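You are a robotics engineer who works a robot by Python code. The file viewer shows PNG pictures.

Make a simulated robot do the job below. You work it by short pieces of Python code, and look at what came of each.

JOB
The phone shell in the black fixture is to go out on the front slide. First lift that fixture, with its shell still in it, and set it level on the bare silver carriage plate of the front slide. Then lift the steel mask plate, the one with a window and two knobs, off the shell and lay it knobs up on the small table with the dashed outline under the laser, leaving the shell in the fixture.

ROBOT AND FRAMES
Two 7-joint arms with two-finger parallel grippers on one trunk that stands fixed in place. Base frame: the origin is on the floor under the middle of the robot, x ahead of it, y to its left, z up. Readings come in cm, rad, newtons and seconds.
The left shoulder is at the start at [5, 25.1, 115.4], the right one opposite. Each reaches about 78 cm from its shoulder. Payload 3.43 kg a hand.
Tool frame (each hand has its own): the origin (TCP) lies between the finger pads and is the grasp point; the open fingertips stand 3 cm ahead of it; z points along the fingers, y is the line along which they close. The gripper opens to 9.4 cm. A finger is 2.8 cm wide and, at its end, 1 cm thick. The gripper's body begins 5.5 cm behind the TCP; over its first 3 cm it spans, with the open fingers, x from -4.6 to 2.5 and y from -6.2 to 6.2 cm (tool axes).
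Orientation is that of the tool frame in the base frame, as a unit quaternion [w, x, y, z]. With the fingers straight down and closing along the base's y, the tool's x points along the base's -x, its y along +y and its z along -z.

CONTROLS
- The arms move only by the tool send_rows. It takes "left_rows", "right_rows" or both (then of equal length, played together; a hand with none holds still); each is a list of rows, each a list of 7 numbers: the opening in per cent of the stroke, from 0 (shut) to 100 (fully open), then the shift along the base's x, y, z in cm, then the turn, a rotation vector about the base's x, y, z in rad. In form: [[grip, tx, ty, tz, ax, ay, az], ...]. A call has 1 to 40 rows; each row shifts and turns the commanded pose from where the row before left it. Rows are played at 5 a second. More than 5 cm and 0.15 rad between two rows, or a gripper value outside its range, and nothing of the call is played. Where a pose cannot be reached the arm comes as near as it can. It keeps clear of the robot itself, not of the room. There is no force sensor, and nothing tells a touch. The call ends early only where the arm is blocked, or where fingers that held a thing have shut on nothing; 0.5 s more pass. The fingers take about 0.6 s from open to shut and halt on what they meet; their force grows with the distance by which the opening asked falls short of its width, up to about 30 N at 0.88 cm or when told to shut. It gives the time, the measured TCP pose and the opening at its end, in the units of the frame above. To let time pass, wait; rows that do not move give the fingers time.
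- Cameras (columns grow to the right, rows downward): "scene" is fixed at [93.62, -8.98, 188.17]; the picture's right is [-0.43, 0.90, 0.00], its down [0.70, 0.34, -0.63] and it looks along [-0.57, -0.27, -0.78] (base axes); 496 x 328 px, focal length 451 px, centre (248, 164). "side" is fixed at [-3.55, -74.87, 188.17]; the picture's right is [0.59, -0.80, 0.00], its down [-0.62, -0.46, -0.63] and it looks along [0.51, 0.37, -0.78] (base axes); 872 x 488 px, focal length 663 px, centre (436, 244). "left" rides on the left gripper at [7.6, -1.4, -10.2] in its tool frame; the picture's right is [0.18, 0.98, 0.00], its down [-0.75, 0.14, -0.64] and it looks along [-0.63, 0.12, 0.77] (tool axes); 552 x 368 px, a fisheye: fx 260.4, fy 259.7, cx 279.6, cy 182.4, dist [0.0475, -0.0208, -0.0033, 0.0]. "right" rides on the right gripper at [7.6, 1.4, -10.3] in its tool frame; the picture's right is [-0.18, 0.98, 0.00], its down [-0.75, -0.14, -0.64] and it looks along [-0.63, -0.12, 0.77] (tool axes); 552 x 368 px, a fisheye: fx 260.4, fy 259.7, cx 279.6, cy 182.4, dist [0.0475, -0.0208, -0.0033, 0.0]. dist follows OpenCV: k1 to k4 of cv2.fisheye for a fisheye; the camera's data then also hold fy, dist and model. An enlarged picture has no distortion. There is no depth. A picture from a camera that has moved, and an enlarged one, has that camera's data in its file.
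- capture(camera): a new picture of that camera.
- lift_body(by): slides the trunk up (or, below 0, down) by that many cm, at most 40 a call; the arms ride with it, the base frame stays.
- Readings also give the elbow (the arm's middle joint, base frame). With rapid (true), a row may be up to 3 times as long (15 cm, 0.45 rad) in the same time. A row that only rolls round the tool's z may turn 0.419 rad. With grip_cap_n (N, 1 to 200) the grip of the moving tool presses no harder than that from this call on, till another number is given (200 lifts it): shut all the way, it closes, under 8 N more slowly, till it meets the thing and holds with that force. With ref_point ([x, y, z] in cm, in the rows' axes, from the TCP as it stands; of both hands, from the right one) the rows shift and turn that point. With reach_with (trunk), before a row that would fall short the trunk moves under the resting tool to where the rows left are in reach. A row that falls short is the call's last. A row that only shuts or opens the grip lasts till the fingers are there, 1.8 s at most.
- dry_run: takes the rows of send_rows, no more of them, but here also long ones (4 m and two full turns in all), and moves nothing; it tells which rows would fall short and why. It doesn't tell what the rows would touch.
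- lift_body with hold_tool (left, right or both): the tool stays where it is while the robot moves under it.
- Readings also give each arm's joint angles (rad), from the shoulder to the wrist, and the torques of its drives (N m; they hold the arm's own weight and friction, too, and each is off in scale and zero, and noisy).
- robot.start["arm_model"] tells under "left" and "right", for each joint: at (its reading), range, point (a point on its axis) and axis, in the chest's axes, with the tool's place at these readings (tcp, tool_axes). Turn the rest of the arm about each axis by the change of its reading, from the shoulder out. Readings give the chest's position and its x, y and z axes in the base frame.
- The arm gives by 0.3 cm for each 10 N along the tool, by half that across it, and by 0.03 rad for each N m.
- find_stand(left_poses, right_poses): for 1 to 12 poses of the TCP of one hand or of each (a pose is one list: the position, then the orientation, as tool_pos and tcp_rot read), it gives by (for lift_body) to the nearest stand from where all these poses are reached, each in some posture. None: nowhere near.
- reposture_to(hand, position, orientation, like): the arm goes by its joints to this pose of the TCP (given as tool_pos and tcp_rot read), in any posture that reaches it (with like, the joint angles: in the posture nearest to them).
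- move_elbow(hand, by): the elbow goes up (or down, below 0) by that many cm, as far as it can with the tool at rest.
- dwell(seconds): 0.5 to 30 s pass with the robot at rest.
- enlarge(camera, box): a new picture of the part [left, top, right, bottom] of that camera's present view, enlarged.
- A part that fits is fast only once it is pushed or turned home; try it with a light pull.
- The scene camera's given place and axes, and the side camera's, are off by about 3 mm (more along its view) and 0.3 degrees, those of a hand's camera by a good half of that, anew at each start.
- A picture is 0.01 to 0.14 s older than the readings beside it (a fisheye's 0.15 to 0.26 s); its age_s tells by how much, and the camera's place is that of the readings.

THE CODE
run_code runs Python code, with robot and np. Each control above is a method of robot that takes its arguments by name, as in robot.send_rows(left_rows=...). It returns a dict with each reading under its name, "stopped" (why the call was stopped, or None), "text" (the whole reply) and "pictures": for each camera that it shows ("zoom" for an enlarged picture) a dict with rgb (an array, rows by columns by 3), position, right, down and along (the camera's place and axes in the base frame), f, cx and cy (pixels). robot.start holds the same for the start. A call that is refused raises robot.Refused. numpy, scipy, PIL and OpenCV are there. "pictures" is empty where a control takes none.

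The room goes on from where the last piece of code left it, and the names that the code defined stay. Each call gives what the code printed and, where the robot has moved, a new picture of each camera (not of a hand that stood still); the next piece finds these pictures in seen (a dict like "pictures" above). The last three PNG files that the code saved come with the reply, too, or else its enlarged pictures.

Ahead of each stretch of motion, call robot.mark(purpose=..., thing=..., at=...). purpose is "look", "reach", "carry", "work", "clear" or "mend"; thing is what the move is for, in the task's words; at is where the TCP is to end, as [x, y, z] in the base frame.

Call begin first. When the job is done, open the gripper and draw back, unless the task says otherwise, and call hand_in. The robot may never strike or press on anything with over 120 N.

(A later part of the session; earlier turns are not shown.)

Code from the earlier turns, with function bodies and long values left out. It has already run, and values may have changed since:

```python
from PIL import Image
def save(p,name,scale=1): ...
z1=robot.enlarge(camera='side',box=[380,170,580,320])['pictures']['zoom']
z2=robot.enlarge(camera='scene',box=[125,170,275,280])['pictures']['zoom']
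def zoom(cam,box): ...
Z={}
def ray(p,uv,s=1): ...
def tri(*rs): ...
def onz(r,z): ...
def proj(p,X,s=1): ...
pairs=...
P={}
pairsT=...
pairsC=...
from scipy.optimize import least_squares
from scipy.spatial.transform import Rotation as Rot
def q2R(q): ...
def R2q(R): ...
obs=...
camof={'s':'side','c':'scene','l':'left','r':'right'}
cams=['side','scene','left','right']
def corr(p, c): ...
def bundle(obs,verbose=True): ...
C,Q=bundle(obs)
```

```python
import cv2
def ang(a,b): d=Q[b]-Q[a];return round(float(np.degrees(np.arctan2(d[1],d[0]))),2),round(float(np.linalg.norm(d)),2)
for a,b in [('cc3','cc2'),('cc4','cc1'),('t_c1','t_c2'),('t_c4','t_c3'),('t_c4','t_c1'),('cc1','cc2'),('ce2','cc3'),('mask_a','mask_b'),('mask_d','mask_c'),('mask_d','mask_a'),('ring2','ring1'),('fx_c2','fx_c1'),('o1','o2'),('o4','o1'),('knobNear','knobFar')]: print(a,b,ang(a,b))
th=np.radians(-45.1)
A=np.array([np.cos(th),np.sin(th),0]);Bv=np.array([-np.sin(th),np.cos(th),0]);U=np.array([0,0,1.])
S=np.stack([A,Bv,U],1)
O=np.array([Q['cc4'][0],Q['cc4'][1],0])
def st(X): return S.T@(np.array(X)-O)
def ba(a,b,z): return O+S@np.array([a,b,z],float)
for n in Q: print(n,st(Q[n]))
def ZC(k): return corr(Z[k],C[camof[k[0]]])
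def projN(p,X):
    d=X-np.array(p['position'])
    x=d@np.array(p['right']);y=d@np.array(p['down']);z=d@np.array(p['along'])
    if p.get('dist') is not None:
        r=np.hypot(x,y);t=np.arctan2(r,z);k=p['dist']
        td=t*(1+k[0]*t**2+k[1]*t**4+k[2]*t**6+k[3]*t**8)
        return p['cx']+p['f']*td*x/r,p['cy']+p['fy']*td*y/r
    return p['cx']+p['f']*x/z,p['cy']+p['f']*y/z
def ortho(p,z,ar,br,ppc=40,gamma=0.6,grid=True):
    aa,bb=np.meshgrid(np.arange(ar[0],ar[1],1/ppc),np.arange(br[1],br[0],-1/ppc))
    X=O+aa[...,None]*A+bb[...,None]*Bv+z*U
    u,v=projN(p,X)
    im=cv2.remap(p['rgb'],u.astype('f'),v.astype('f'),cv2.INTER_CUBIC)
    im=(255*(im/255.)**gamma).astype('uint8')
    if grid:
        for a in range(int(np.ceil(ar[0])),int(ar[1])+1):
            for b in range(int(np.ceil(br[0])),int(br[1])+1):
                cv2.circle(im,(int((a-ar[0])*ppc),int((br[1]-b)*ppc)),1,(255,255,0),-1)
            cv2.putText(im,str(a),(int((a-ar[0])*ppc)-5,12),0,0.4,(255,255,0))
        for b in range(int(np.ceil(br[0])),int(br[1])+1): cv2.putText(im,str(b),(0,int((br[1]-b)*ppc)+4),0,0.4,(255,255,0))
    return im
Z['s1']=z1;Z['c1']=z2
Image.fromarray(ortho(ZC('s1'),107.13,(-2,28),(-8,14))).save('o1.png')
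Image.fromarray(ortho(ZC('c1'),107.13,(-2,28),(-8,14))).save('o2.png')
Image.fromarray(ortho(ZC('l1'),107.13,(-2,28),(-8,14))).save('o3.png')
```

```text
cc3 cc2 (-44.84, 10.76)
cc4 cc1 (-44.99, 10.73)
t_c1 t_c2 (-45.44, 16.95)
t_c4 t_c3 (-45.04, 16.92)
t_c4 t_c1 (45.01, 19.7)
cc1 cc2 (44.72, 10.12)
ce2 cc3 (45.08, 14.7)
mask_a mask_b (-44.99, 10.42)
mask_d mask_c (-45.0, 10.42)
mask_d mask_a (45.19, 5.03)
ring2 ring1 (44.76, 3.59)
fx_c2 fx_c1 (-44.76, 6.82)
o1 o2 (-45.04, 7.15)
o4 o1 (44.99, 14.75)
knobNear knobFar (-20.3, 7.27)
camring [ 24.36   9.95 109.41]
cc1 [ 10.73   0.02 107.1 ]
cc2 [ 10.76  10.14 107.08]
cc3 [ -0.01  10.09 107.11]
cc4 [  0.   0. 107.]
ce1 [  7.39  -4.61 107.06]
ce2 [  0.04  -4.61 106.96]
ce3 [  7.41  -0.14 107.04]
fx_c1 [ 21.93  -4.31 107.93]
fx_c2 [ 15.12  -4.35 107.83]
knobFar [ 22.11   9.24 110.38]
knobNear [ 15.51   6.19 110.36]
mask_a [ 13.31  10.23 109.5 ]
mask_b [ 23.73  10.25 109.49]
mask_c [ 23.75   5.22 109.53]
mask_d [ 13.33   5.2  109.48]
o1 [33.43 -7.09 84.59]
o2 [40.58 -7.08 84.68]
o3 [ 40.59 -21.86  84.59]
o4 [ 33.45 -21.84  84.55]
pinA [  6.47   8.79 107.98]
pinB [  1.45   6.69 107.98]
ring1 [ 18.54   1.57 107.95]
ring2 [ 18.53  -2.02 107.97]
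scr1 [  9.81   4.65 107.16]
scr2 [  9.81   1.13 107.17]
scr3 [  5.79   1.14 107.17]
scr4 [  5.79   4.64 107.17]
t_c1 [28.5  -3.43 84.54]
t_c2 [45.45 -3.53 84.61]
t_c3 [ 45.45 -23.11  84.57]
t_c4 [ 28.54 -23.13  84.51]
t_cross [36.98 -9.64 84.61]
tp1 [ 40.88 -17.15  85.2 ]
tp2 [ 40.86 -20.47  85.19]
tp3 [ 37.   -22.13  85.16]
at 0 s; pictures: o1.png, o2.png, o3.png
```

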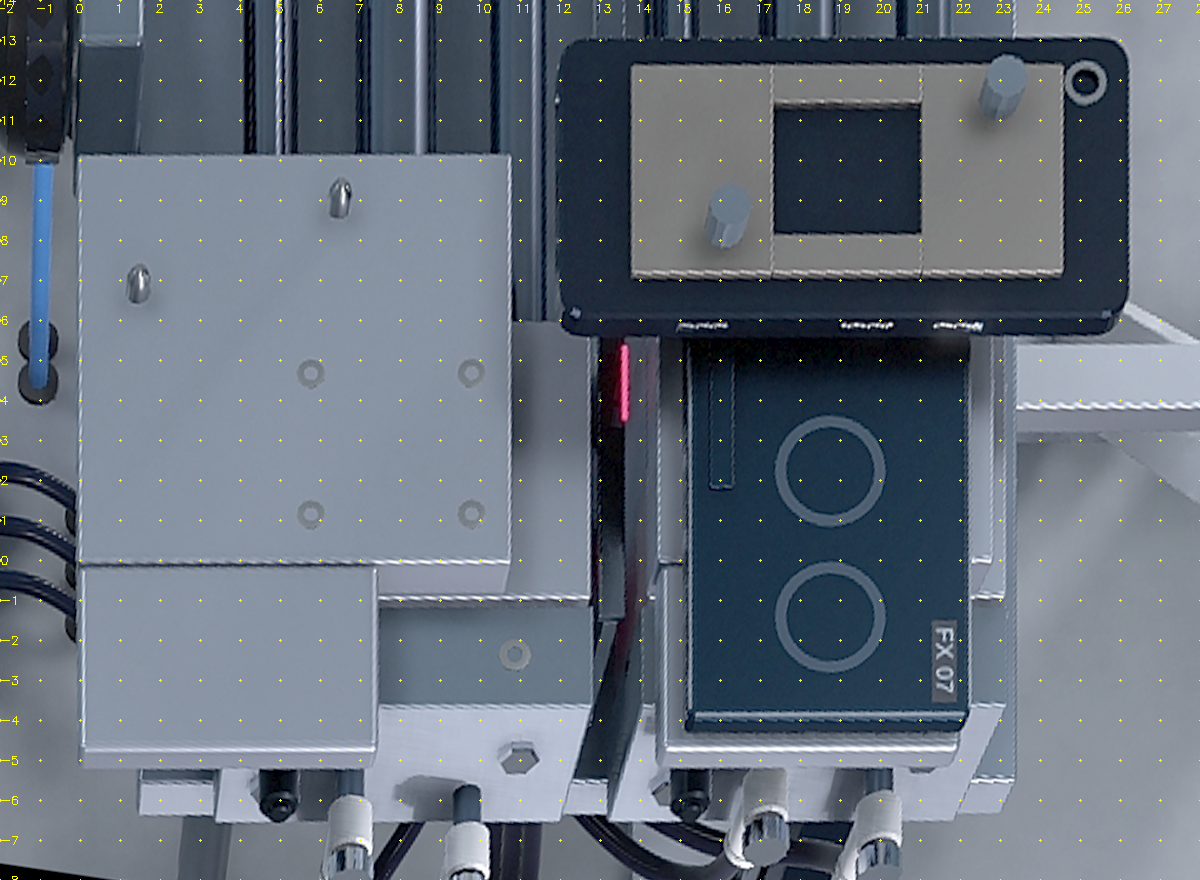

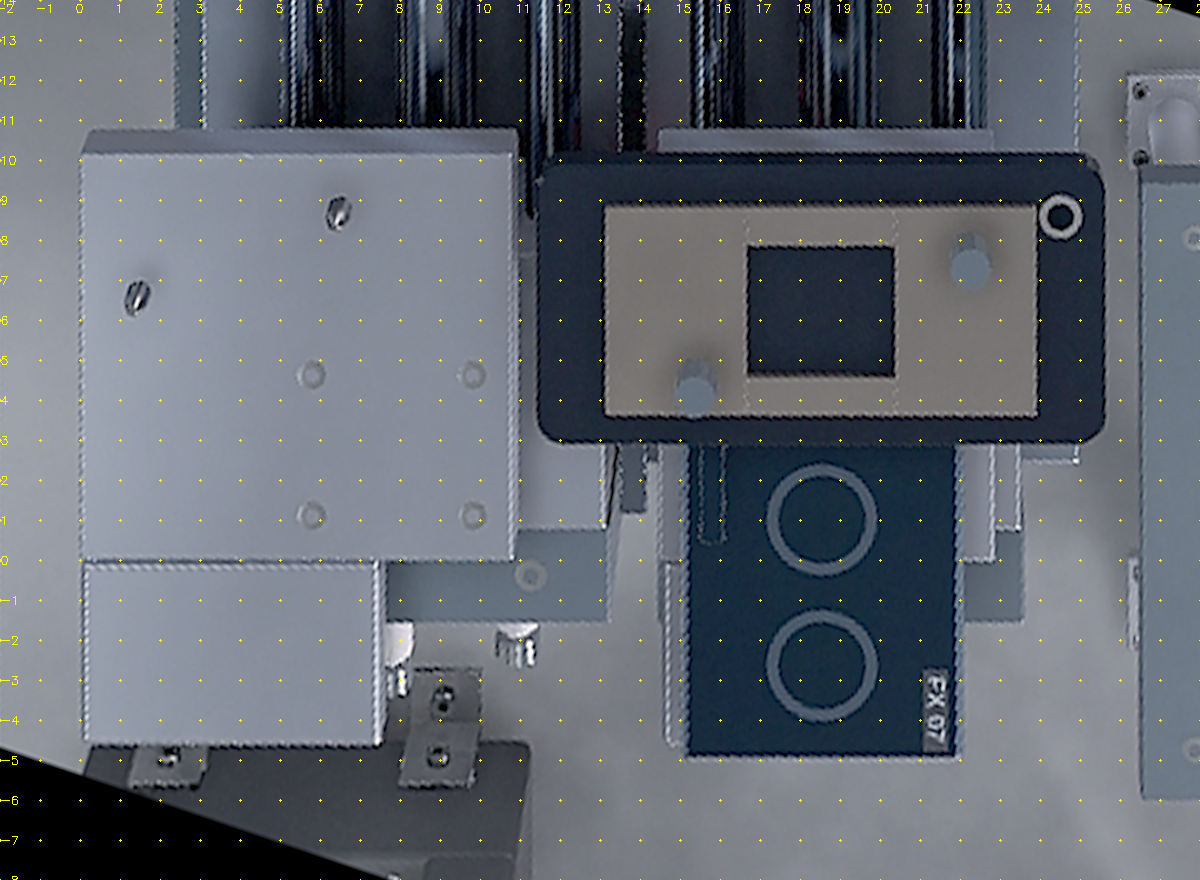

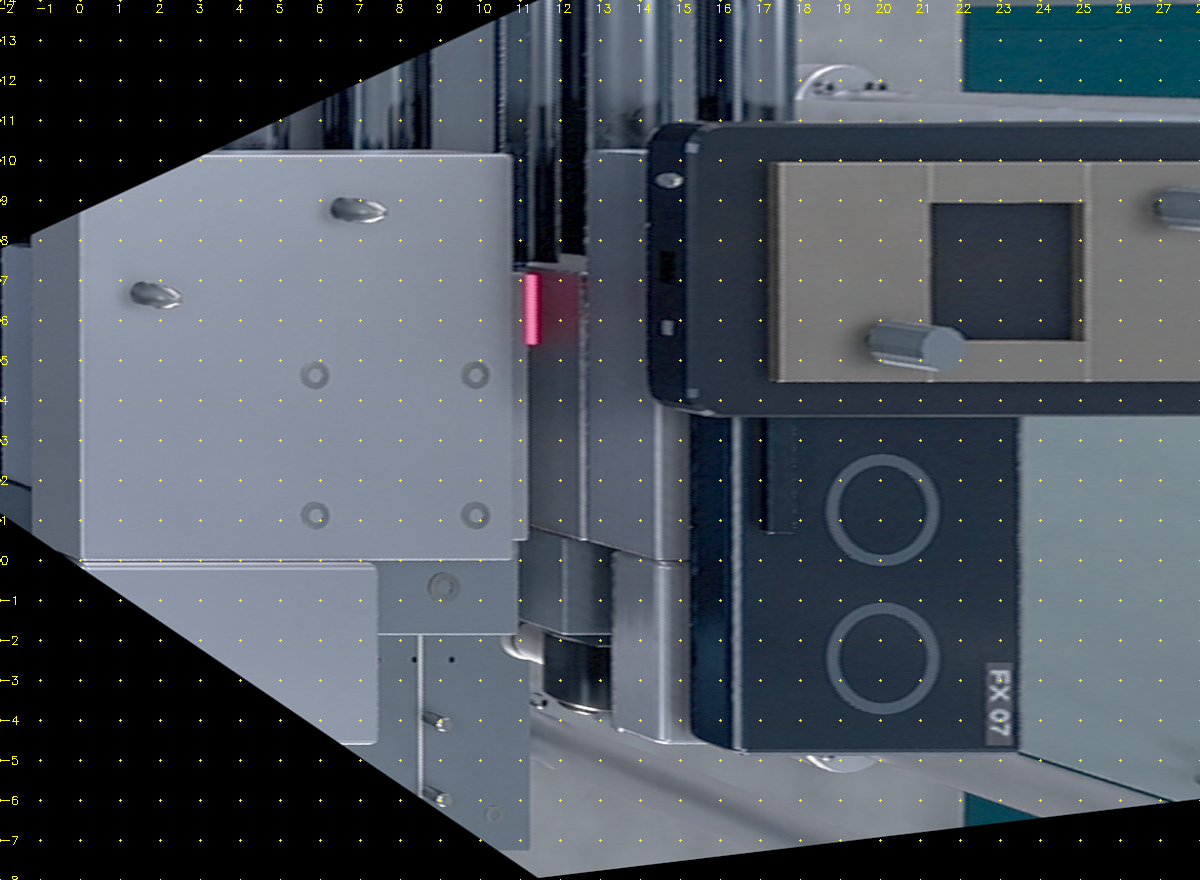

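```python
Z['sL']=zoom('side',[600,20,872,300]);save(Z['sL'],'sL.png',1.5)
Z['cL']=zoom('scene',[0,0,200,260]);save(Z['cL'],'cL.png',2.5)
Z['sG']=zoom('side',[260,170,360,290]);save(Z['sG'],'sG.png',1.5)
```

```text
at 0 s; pictures: sL.png, cL.png, sG.png
```

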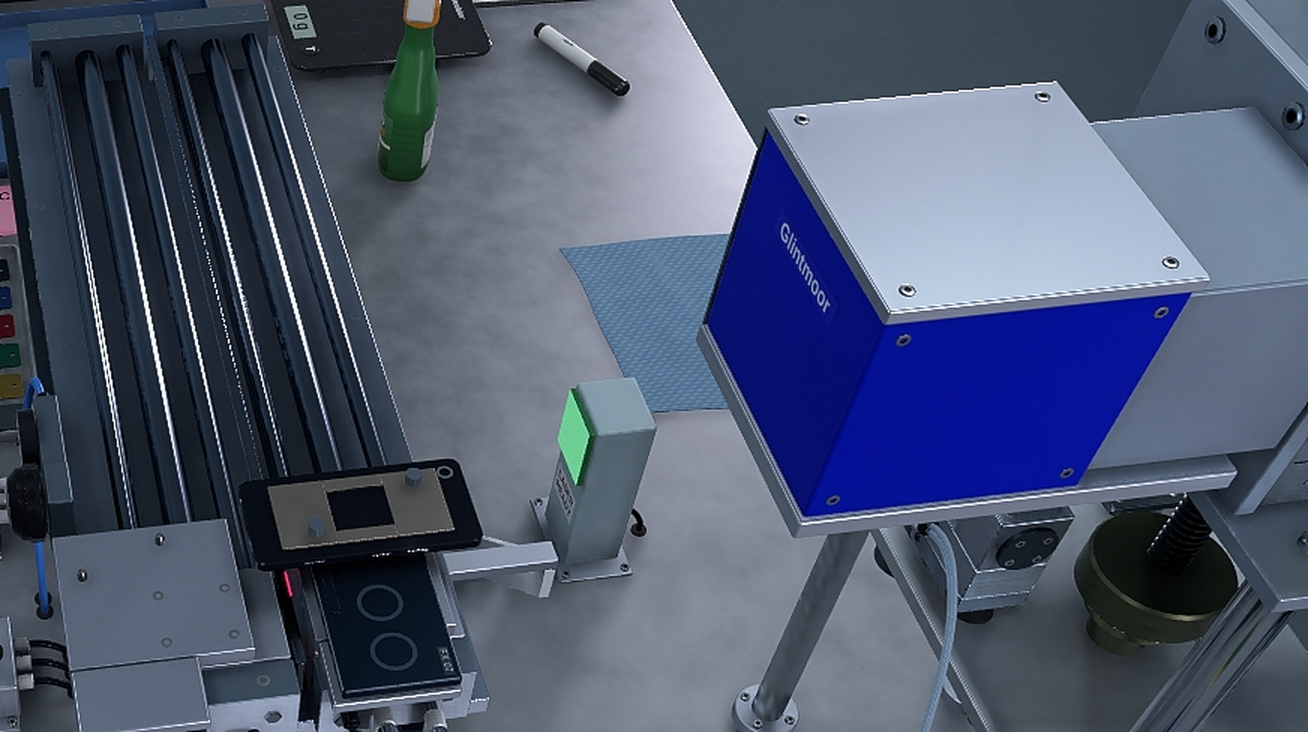

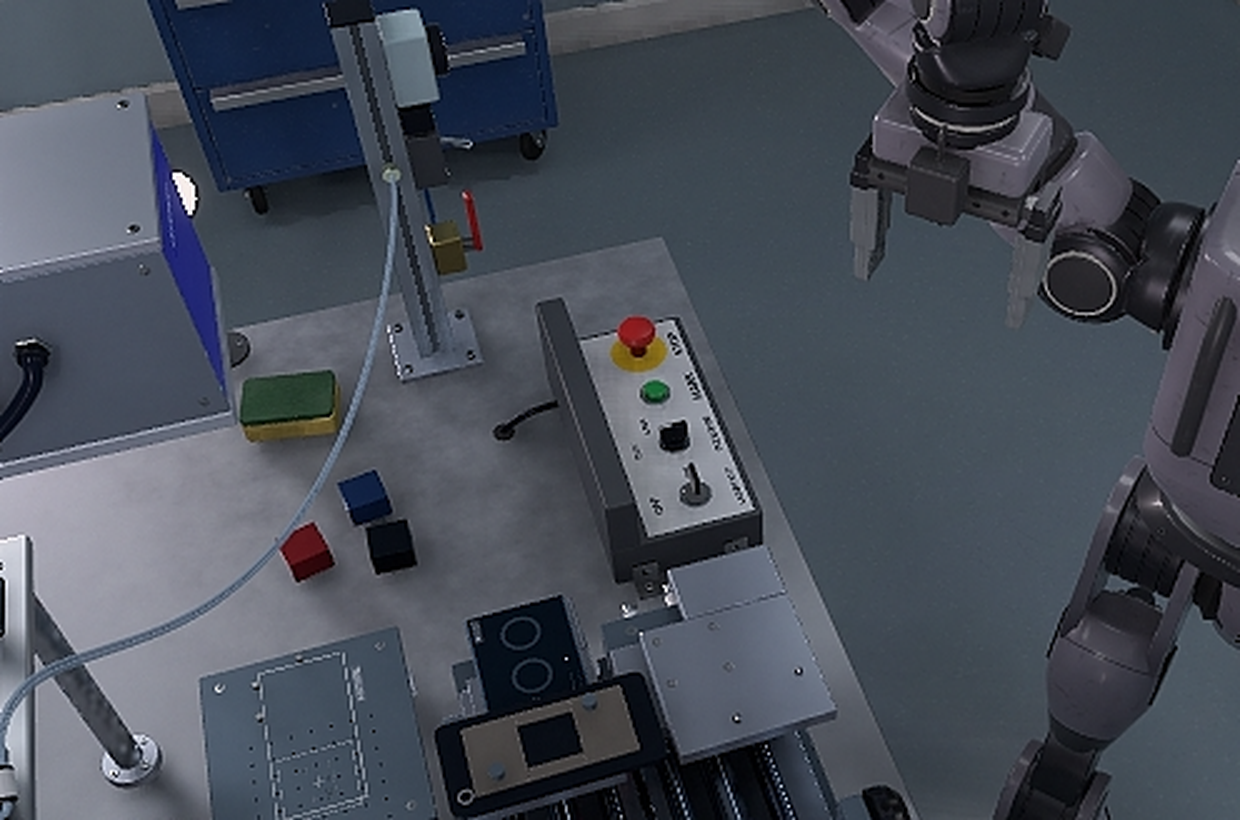

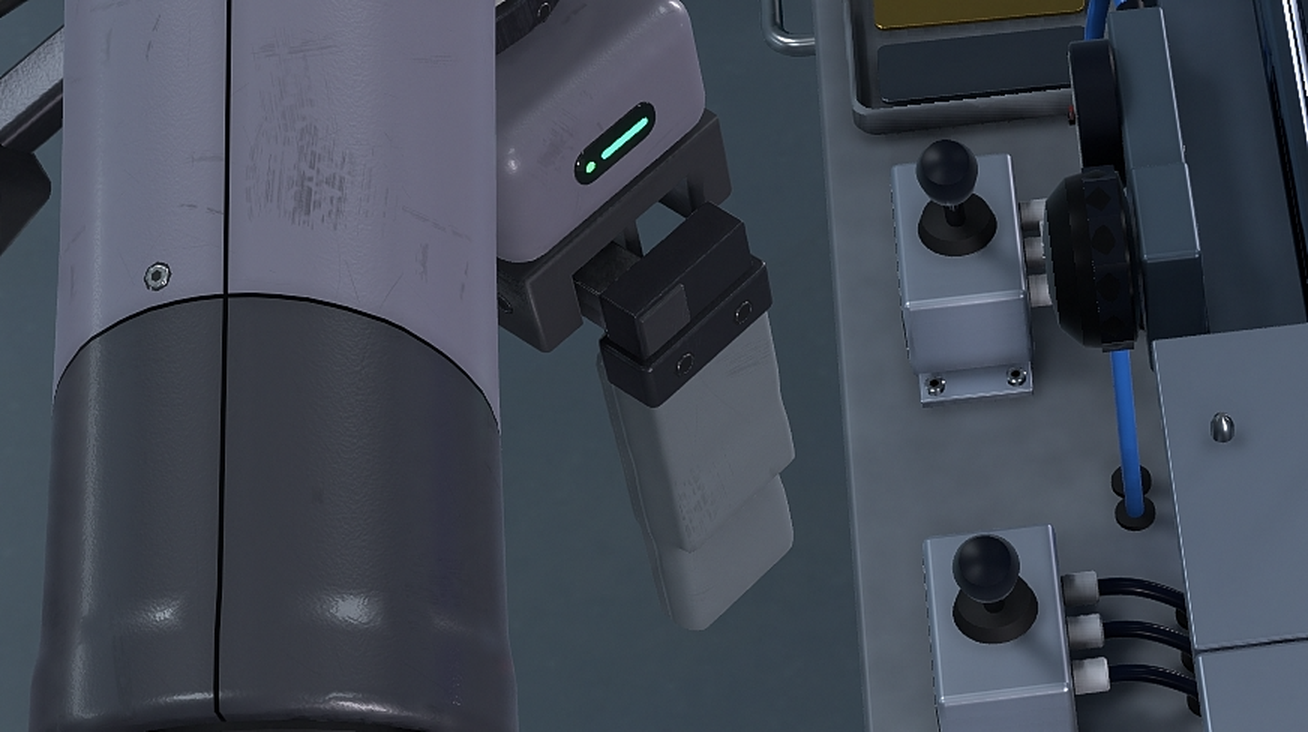

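```python
Z['cG']=zoom('scene',[255,10,360,115]);save(Z['cG'],'cG.png',2.5)
Z['r1']=zoom('right',[0,60,200,368]);save(Z['r1'],'r1.png',2)
Z['sG2']=zoom('side',[80,10,240,160]);save(Z['sG2'],'sG2.png',1.5)
```

```text
at 0 s; pictures: cG.png, r1.png, sG2.png
```

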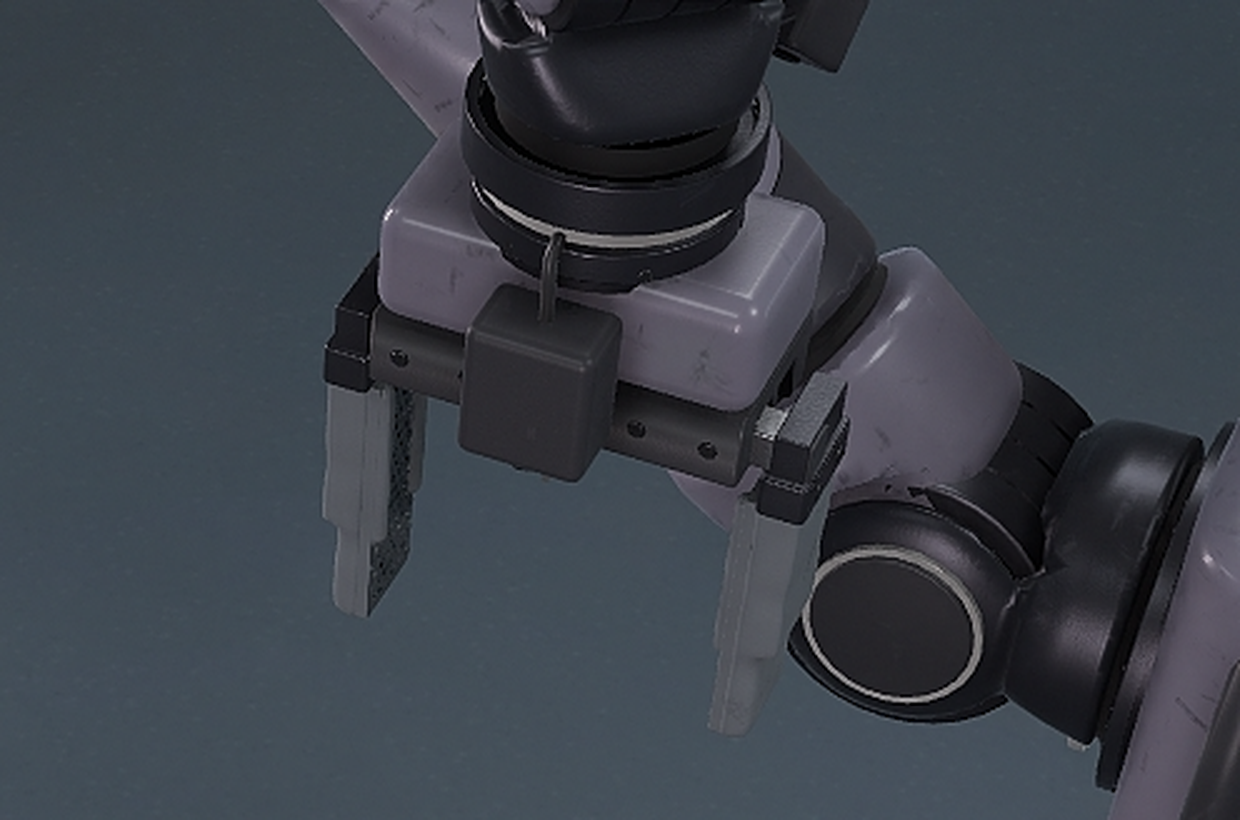

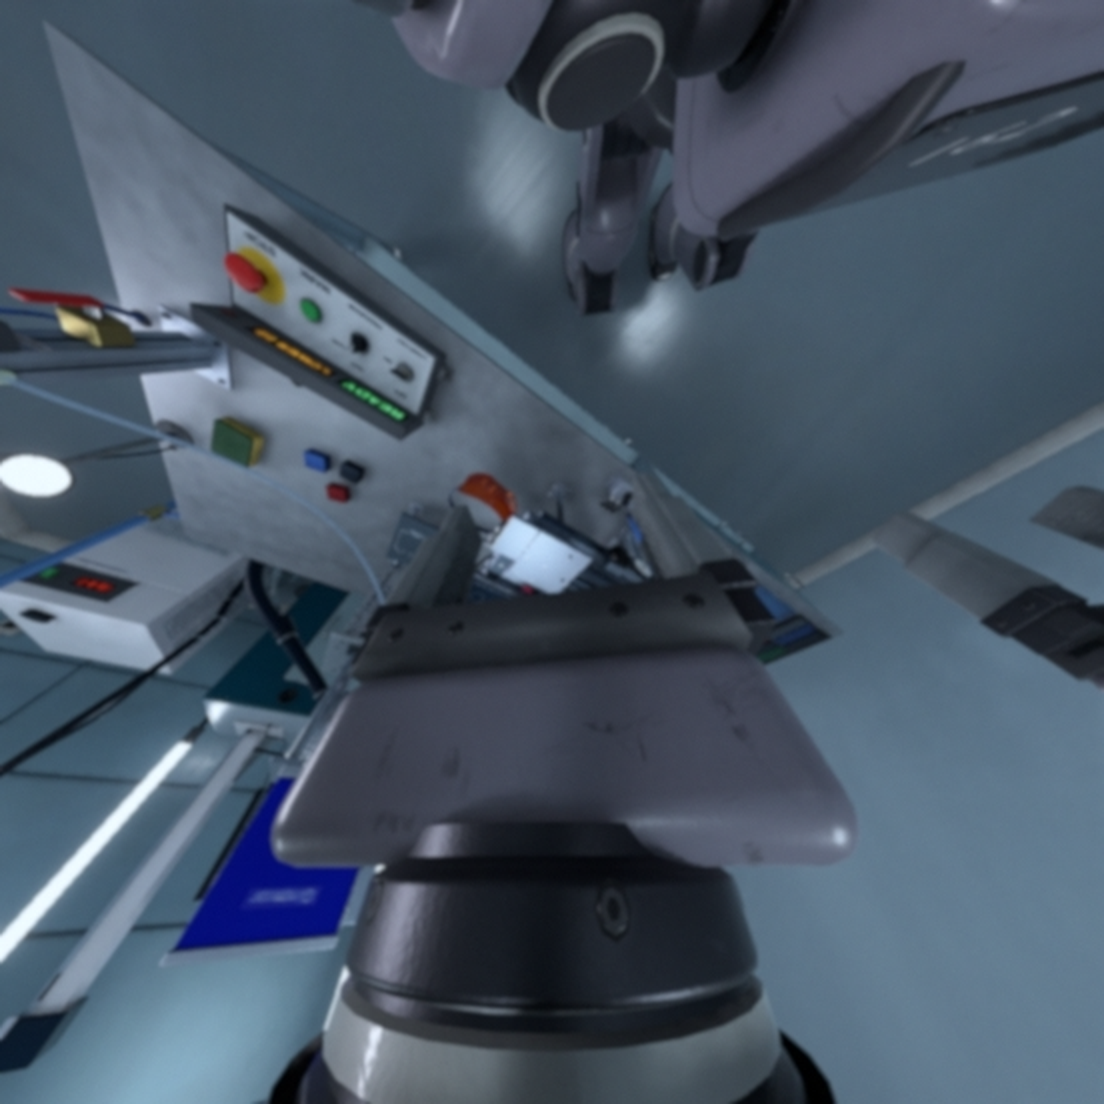

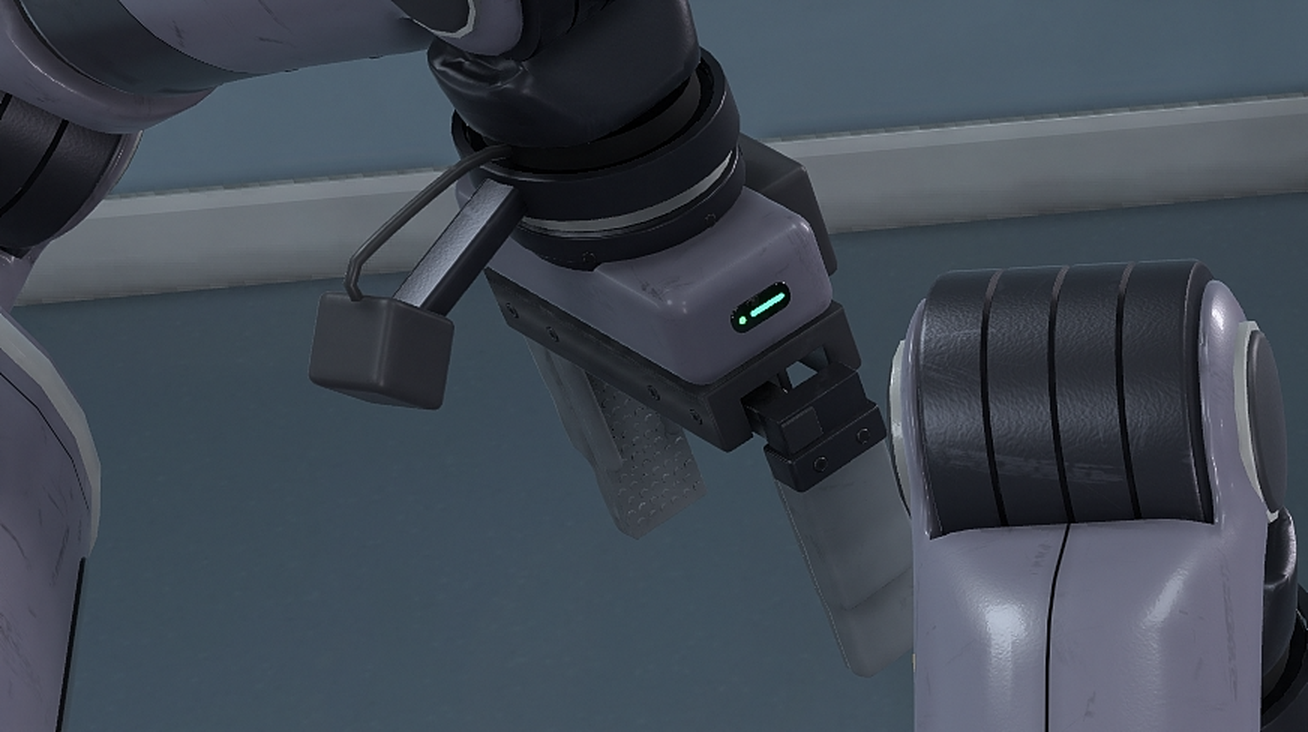

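```python
Z['r1']['B']=Z['r0']['B']
def T(*a):
    X,e=tri(*[ray(ZC(k),uv,s) for k,s,uv in a]);return st(X),e
print('laser screw1',T(('sL',1.5,(801,119)),('cL',2.5,(133,228))))
print('laser screw2',T(('sL',1.5,(907,290)),('cL',2.5,(122,104))))
print('laser bottom',T(('sL',1.5,(697,330)),('cL',2.5,(235,413))))
print('bench (leg plate screw)',T(('sT',1.5,(1091,574)),('cT',2.5,(174,349))))
print('fitting',T(('s1',1,(407,470)),('cC',2.5,(214,240))))
# finger shape
Rr=q2R(robot.start['right_tcp_rot']);pr=np.array(robot.start['right_tool_pos'])
def ontool(r,R,p,axis,val):
    o,d=r;o=R.T@(o-p);d=R.T@d
    return o+d*(val-o[axis])/d[axis]
for uv,y in [((700,629),-5.6),((793,543),-5.6),((779,476),-5.7),((795,457),-6.0),((690,550),-6.0),((768,314),-6.0),((655,406),-6.0)]: print(uv,ontool(ray(ZC('sG'),uv,1.5),Rr,pr,1,y))
for uv in [(368,616),(409,553),(371,541),(412,492),(386,538),(422,485),(390,388)]: print('c',uv,ontool(ray(ZC('cG'),uv,2.5),Rr,pr,1,-4.7))
for uv in [(186,327),(280,535),(243,660),(135,470),(155,495),(248,680)]: print('r',uv,ontool(ray(ZC('r0'),uv,2),Rr,pr,1,-4.7))
# hose: match curves by epipolar distance
Z['s0']=robot.start['pictures']['side']
hs=np.array([(730,224),(736,245),(731,280),(720,320),(703,365),(688,405),(675,448),(666,487)],float)
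hc=np.array([(8,770),(5,720),(35,680),(100,653),(170,627),(230,592),(290,530),(340,445),(375,340),(392,230),(391,178)],float)
def dens(h,n=30): return np.concatenate([np.linspace(h[i],h[i+1],n) for i in range(len(h)-1)])
hcd=dens(hc)
for u in hs:
    best=min([T(('s0',1,u),('cL',2.5,v)) for v in hcd],key=lambda t:t[1][0]);print('hose',best)
print('hose end',T(('cL',2.5,(391,175)),('r1',2,(5,377))))
print('box top',T(('cL',2.5,(604,510)),('r1',2,(402,438))),T(('cL',2.5,(537,302)),('r1',2,(190,305))))
print('estop',T(('cL',2.5,(636,328)),('r1',2,(240,270))))
print('shoulder',st([5,-25.1,115.4]),'tcp',st(pr),'left',st(robot.start['left_tool_pos']))
```

```text
laser screw1 (array([ 31.39,  -4.21, 144.78]), [0.01, 0.01])
laser screw2 (array([ 31.45, -14.72, 144.73]), [0.01, 0.01])
laser bottom (array([ 30.29,  -3.36, 132.53]), [0.05, 0.05])
bench (leg plate screw) (array([ 52.01, -22.31,  79.01]), [0.04, 0.04])
fitting (array([ 10.34,  -5.6 , 102.74]), [0.07, 0.07])
(700, 629) [ 1.39 -5.6   3.18]
(793, 543) [-1.24 -5.6   3.23]
(779, 476) [-1.14 -5.7   0.96]
(795, 457) [-1.37 -6.    0.38]
(690, 550) [ 1.5  -6.    0.28]
(768, 314) [-1.38 -6.   -3.73]
(655, 406) [ 1.53 -6.   -3.94]
c (368, 616) [-1.22 -4.7   3.21]
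c (409, 553) [ 1.49 -4.7   3.13]
c (371, 541) [-1.32 -4.7   0.57]
c (412, 492) [ 1.39 -4.7   0.97]
c (386, 538) [-0.27 -4.7   1.27]
c (422, 485) [ 2.1  -4.7   1.26]
c (390, 388) [-0.65 -4.7  -3.85]
r (186, 327) [ 1.36 -4.7   3.16]
r (280, 535) [-1.31 -4.7   3.14]
r (243, 660) [-1.39 -4.7   1.16]
r (135, 470) [ 1.13 -4.7   0.98]
r (155, 495) [ 0.76 -4.7   1.1 ]
r (248, 680) [-1.59 -4.7   1.07]
hose (array([ 49.97,  -1.66, 112.6 ]), [0.0, 0.0])
hose (array([ 51.11,  -3.57, 109.73]), [0.0, 0.0])
hose (array([ 48.58,  -8.74, 108.29]), [0.03, 0.03])
hose (array([ 46.57, -12.8 , 104.11]), [0.03, 0.03])
hose (array([ 43.55, -17.35,  99.38]), [0.0, 0.0])
hose (array([ 40.51, -21.77,  95.96]), [0.02, 0.02])
hose (array([ 37.09, -27.01,  93.64]), [0.02, 0.02])
hose (array([ 34.54, -31.7 ,  91.72]), [0.02, 0.02])
hose end (array([ 19.05, -61.64, 103.18]), [0.05, 0.05])
box top (array([  8.23, -26.47,  88.7 ]), [0.28, 0.28]) (array([  7.74, -57.95,  86.44]), [0.34, 0.34])
estop (array([ -1.05, -51.23,  86.43]), [0.04, 0.04])
shoulder [-31.95 -18.24 115.4 ] tcp [-12.94  -6.93 128.98] left [-28.56  19.59 126.17]
at 0 s; pictures: none, as the robot has not moved
```

```python
ims=[ortho(ZC(k),109.3,(10,27),(1,13),ppc=50,gamma=0.5) for k in('sF','cF')]
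Image.fromarray(np.vstack(ims)).save('o1.png')
def Rtool(head,tilt):
    h=np.radians(head);t=np.radians(tilt)
    H=np.cos(h)*A+np.sin(h)*Bv
    z=np.sin(t)*H-np.cos(t)*U;x=np.cos(t)*H+np.sin(t)*U
    return np.stack([x,np.cross(z,x),z],1)
cmd={'p':pr.copy(),'R':Rr.copy(),'g':100}
def rows_from(poses,c=None):
    c=c or cmd;p,R=c['p'],c['R'];rows=[]
    for (q,Rq,g) in poses:
        rows.append([float(g)]+[float(v) for v in q-p]+[float(v) for v in Rot.from_matrix(Rq@R.T).as_rotvec()]);p,R=q,Rq
    return rows
def ease(n,k=0.25):
    t=(np.arange(n)+0.5)/n;v=np.minimum(1,np.minimum(t,1-t)/k);return np.cumsum(v)/v.sum()
def bez(pts,s):
    pts=[np.array(p,float) for p in pts]
    while len(pts)>1: pts=[a*(1-s)+b*s for a,b in zip(pts[:-1],pts[1:])]
    return pts[0]
def path(pts,R1,g,n,c=None,k=0.25):
    c=c or cmd;w=Rot.from_matrix(R1@c['R'].T).as_rotvec()
    return [(bez([c['p']]+list(pts),s),Rot.from_rotvec(w*s).as_matrix()@c['R'],c['g']+(g-c['g'])*s) for s in ease(n,k)]
def go(poses,**kw):
    global last
    r=robot.send_rows(right_rows=rows_from(poses),**kw)
    cmd['p'],cmd['R'],cmd['g']=poses[-1];last=r
    print(r['text']);print('station',st(r['right_tool_pos']),'cmd',st(cmd['p']),'rot err deg',np.degrees(S.T@Rot.from_matrix(q2R(r['right_tcp_rot'])@cmd['R'].T).as_rotvec()))
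    return r
RF=Rtool(90,0)
pa=path([ba(17,2.4,127),ba(18.53,2.5,116.5)],RF,100,22)
rows=rows_from(pa+[(ba(18.53,2.5,110.45),RF,100),(ba(18.53,2.5,114),RF,100),(ba(3.96,2.5,114),RF,100),(ba(3.96,2.5,110.45),RF,100)])
print(np.abs(np.array(rows[:22]))[:,1:].max(0))
print(robot.dry_run(right_rows=rows)['text'])
```

```text
[2.81 1.49 1.1  0.   0.   0.14]
every row is in reach
at 0 s; pictures: scene, side, o1.png
```

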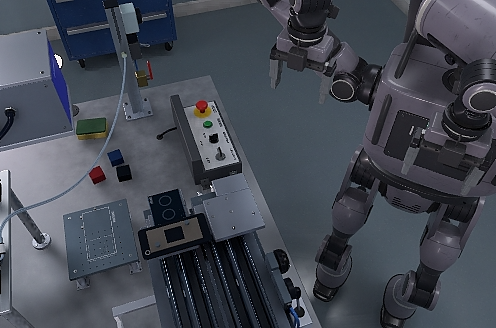

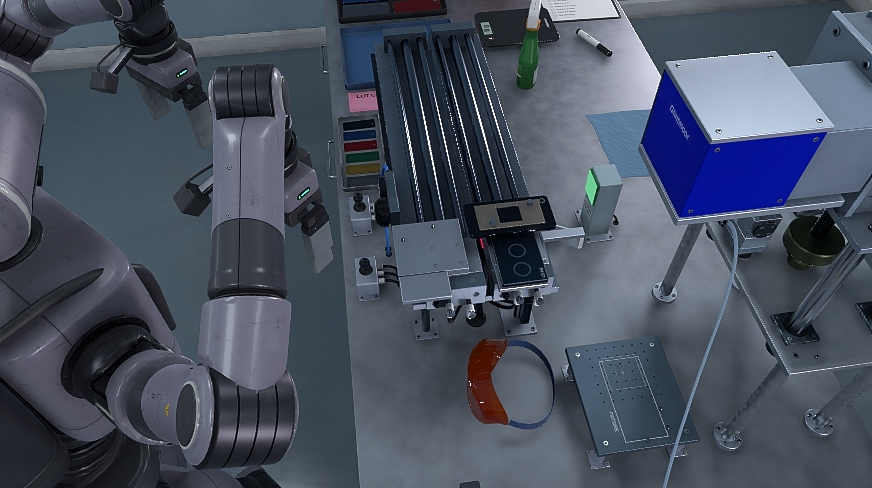

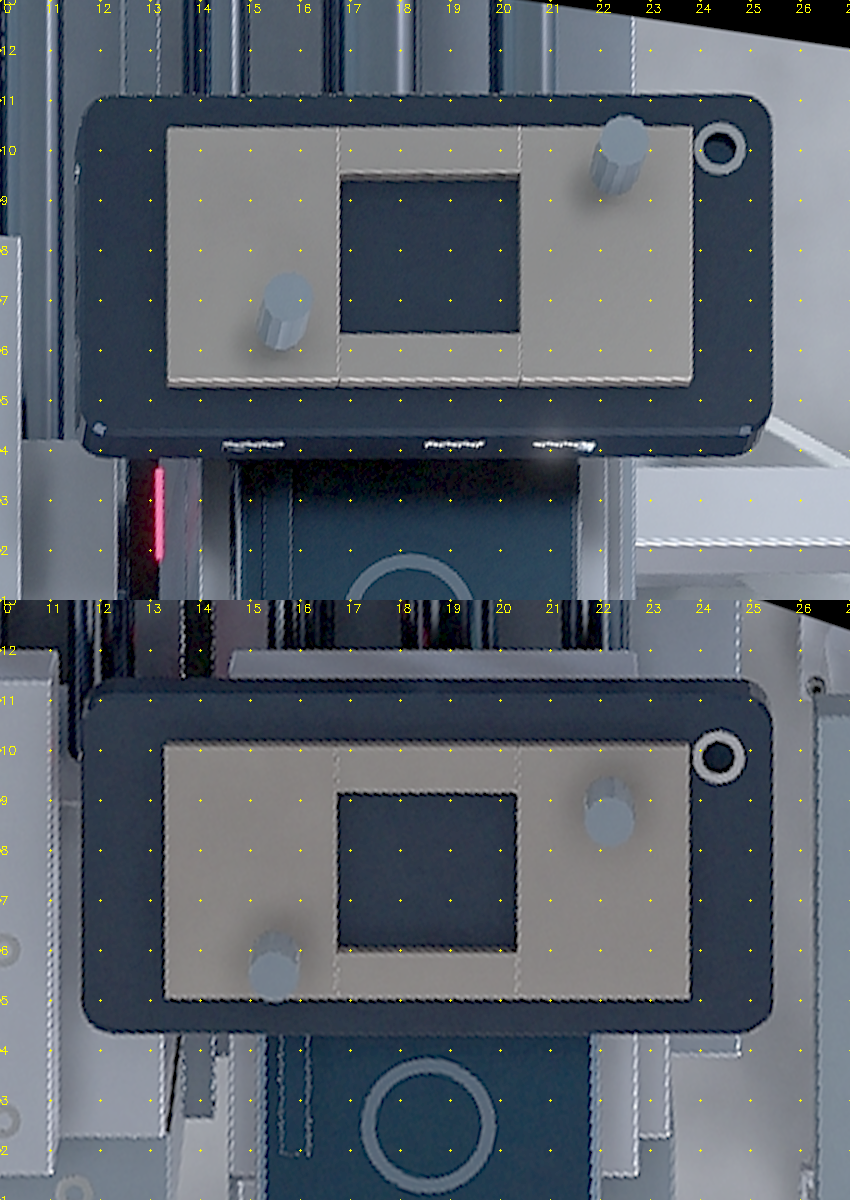

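```python
robot.mark(purpose='reach',thing='black fixture',at=list(map(float,ba(18.53,2.4,110.4))))
r=go(path([ba(17,2.2,126),ba(18.53,2.4,115.5)],RF,100,22))
def hz(box,key,scale=2):
    r=robot.enlarge(camera='right',box=box);z=r['pictures']['zoom'];z['B']=q2R(last['right_tcp_rot']);Z[key]=z
    im=(255*(z['rgb']/255.)**0.7).astype('uint8');save({'rgb':im},key+'.png',scale)
hz([140,60,440,260],'r2')
```

```text
time_s: 4.8
left_tool_pos: [34.18, -0.81, 126.17]
left_tcp_rot: [0.0, -0.001, 1.0, 0.0]
left_width: 9.4
left_joint angles: [2.206, 0.065, -1.342, 1.3, 2.155, -1.95, 1.428]
left_joint torques: [8.57, 2.21, 5.48, -3.39, -0.06, 0.14, -0.08]
left_elbow: [28.62, 25.06, 133.22]
right_tool_pos: [55.18, -46.37, 115.36]
right_tcp_rot: [-0.001, 0.924, 0.384, -0.001]
right_width: 9.41
right_joint angles: [-1.073, 2.553, 1.028, 0.494, -1.157, 1.817, -0.944]
right_joint torques: [13.32, 3.38, 2.82, -2.26, 0.05, -0.02, -0.06]
right_elbow: [27.9, -40.14, 126.77]
right joints allow a turn about the tool's z of: [3.84, -2.094]
trunk travel left (down, up): [-36.9, 6.3]
chest position: [0.01, 0.01, 115.34]
chest axes: [[1.0, 0.0, 0.0001], [0.0, 1.0, 0.0], [-0.0001, 0.0, 1.0]]
station [ 18.54   2.29 115.36] cmd [ 18.53   2.4  115.5 ] rot err deg [-0.06  0.15  0.23]
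at 5 s; pictures: scene, right, side, r2.png
```

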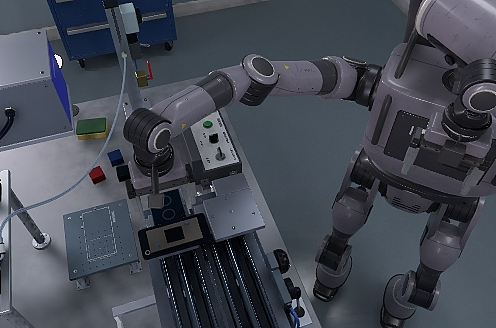

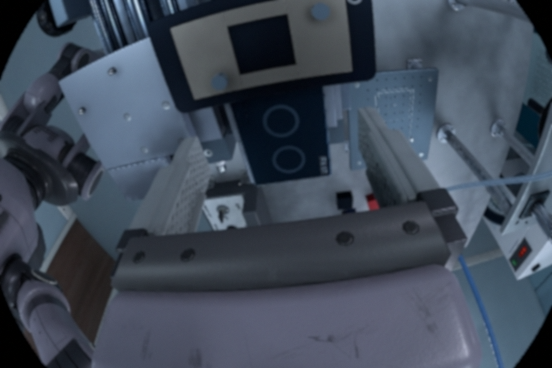

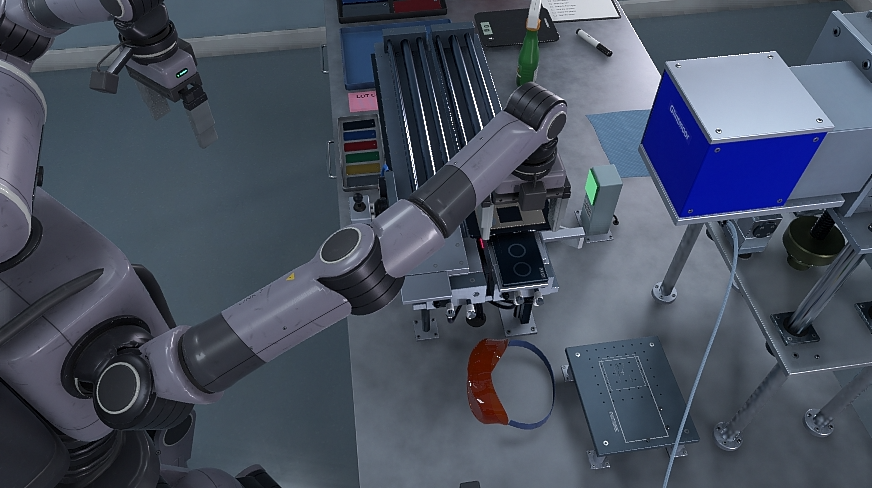

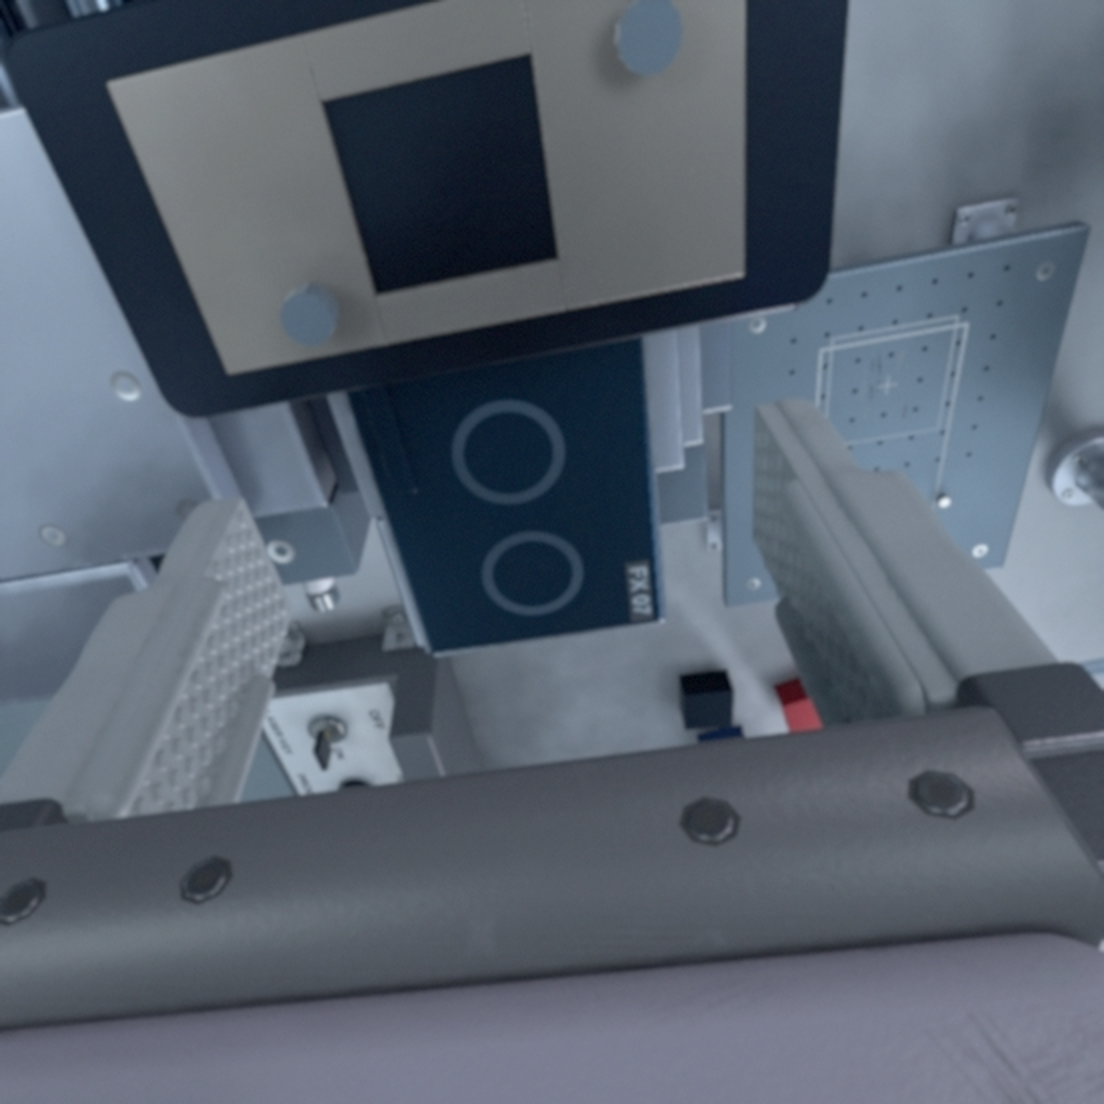

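```python
new={'mask_a':(108,83),'mask_d':(227,373),'mask_c':(745,277),'knobFar':(649,34),'knobNear':(309,316),'ring1':(508,452),'ring2':(532,573),'scr1':(125,386),'scr3':(52,535),'t_c2':(1088,228),'t_cross':(887,385),'o2':(967,324),'o1':(820,351),'t_c4':(726,606),'t_c3':(1002,566),'fx_c1':(664,620),'fx_c2':(431,655)}
for k,a in new.items(): print(k,a,proj(ZC('r2'),Q[k],2))
hz([55,35,200,200],'r3')
Z['sG3']=zoom('side',[465,185,585,300]);save(Z['sG3'],'sG3.png',1.5)
Z['cG3']=zoom('scene',[130,160,225,245]);save(Z['cG3'],'cG3.png',2.5)
```

```text
mask_a (108, 83) [98.88 51.61]
mask_d (227, 373) [224.61 354.18]
mask_c (745, 277) [747.39 254.2 ]
knobFar (649, 34) [652.82   5.31]
knobNear (309, 316) [301.79 297.54]
ring1 (508, 452) [507.95 440.87]
ring2 (532, 573) [531.39 564.11]
scr1 (125, 386) [119.82 368.19]
scr3 (52, 535) [ 44.44 521.86]
t_c2 (1088, 228) [1095.62  220.31]
t_cross (887, 385) [889.74 378.94]
o2 (967, 324) [971.55 317.51]
o1 (820, 351) [823.7  342.96]
t_c4 (726, 606) [726.9  602.26]
t_c3 (1002, 566) [1003.94  563.73]
fx_c1 (664, 620) [663.91 611.76]
fx_c2 (431, 655) [428.73 643.75]
at 5 s; pictures: r3.png, sG3.png, cG3.png
```

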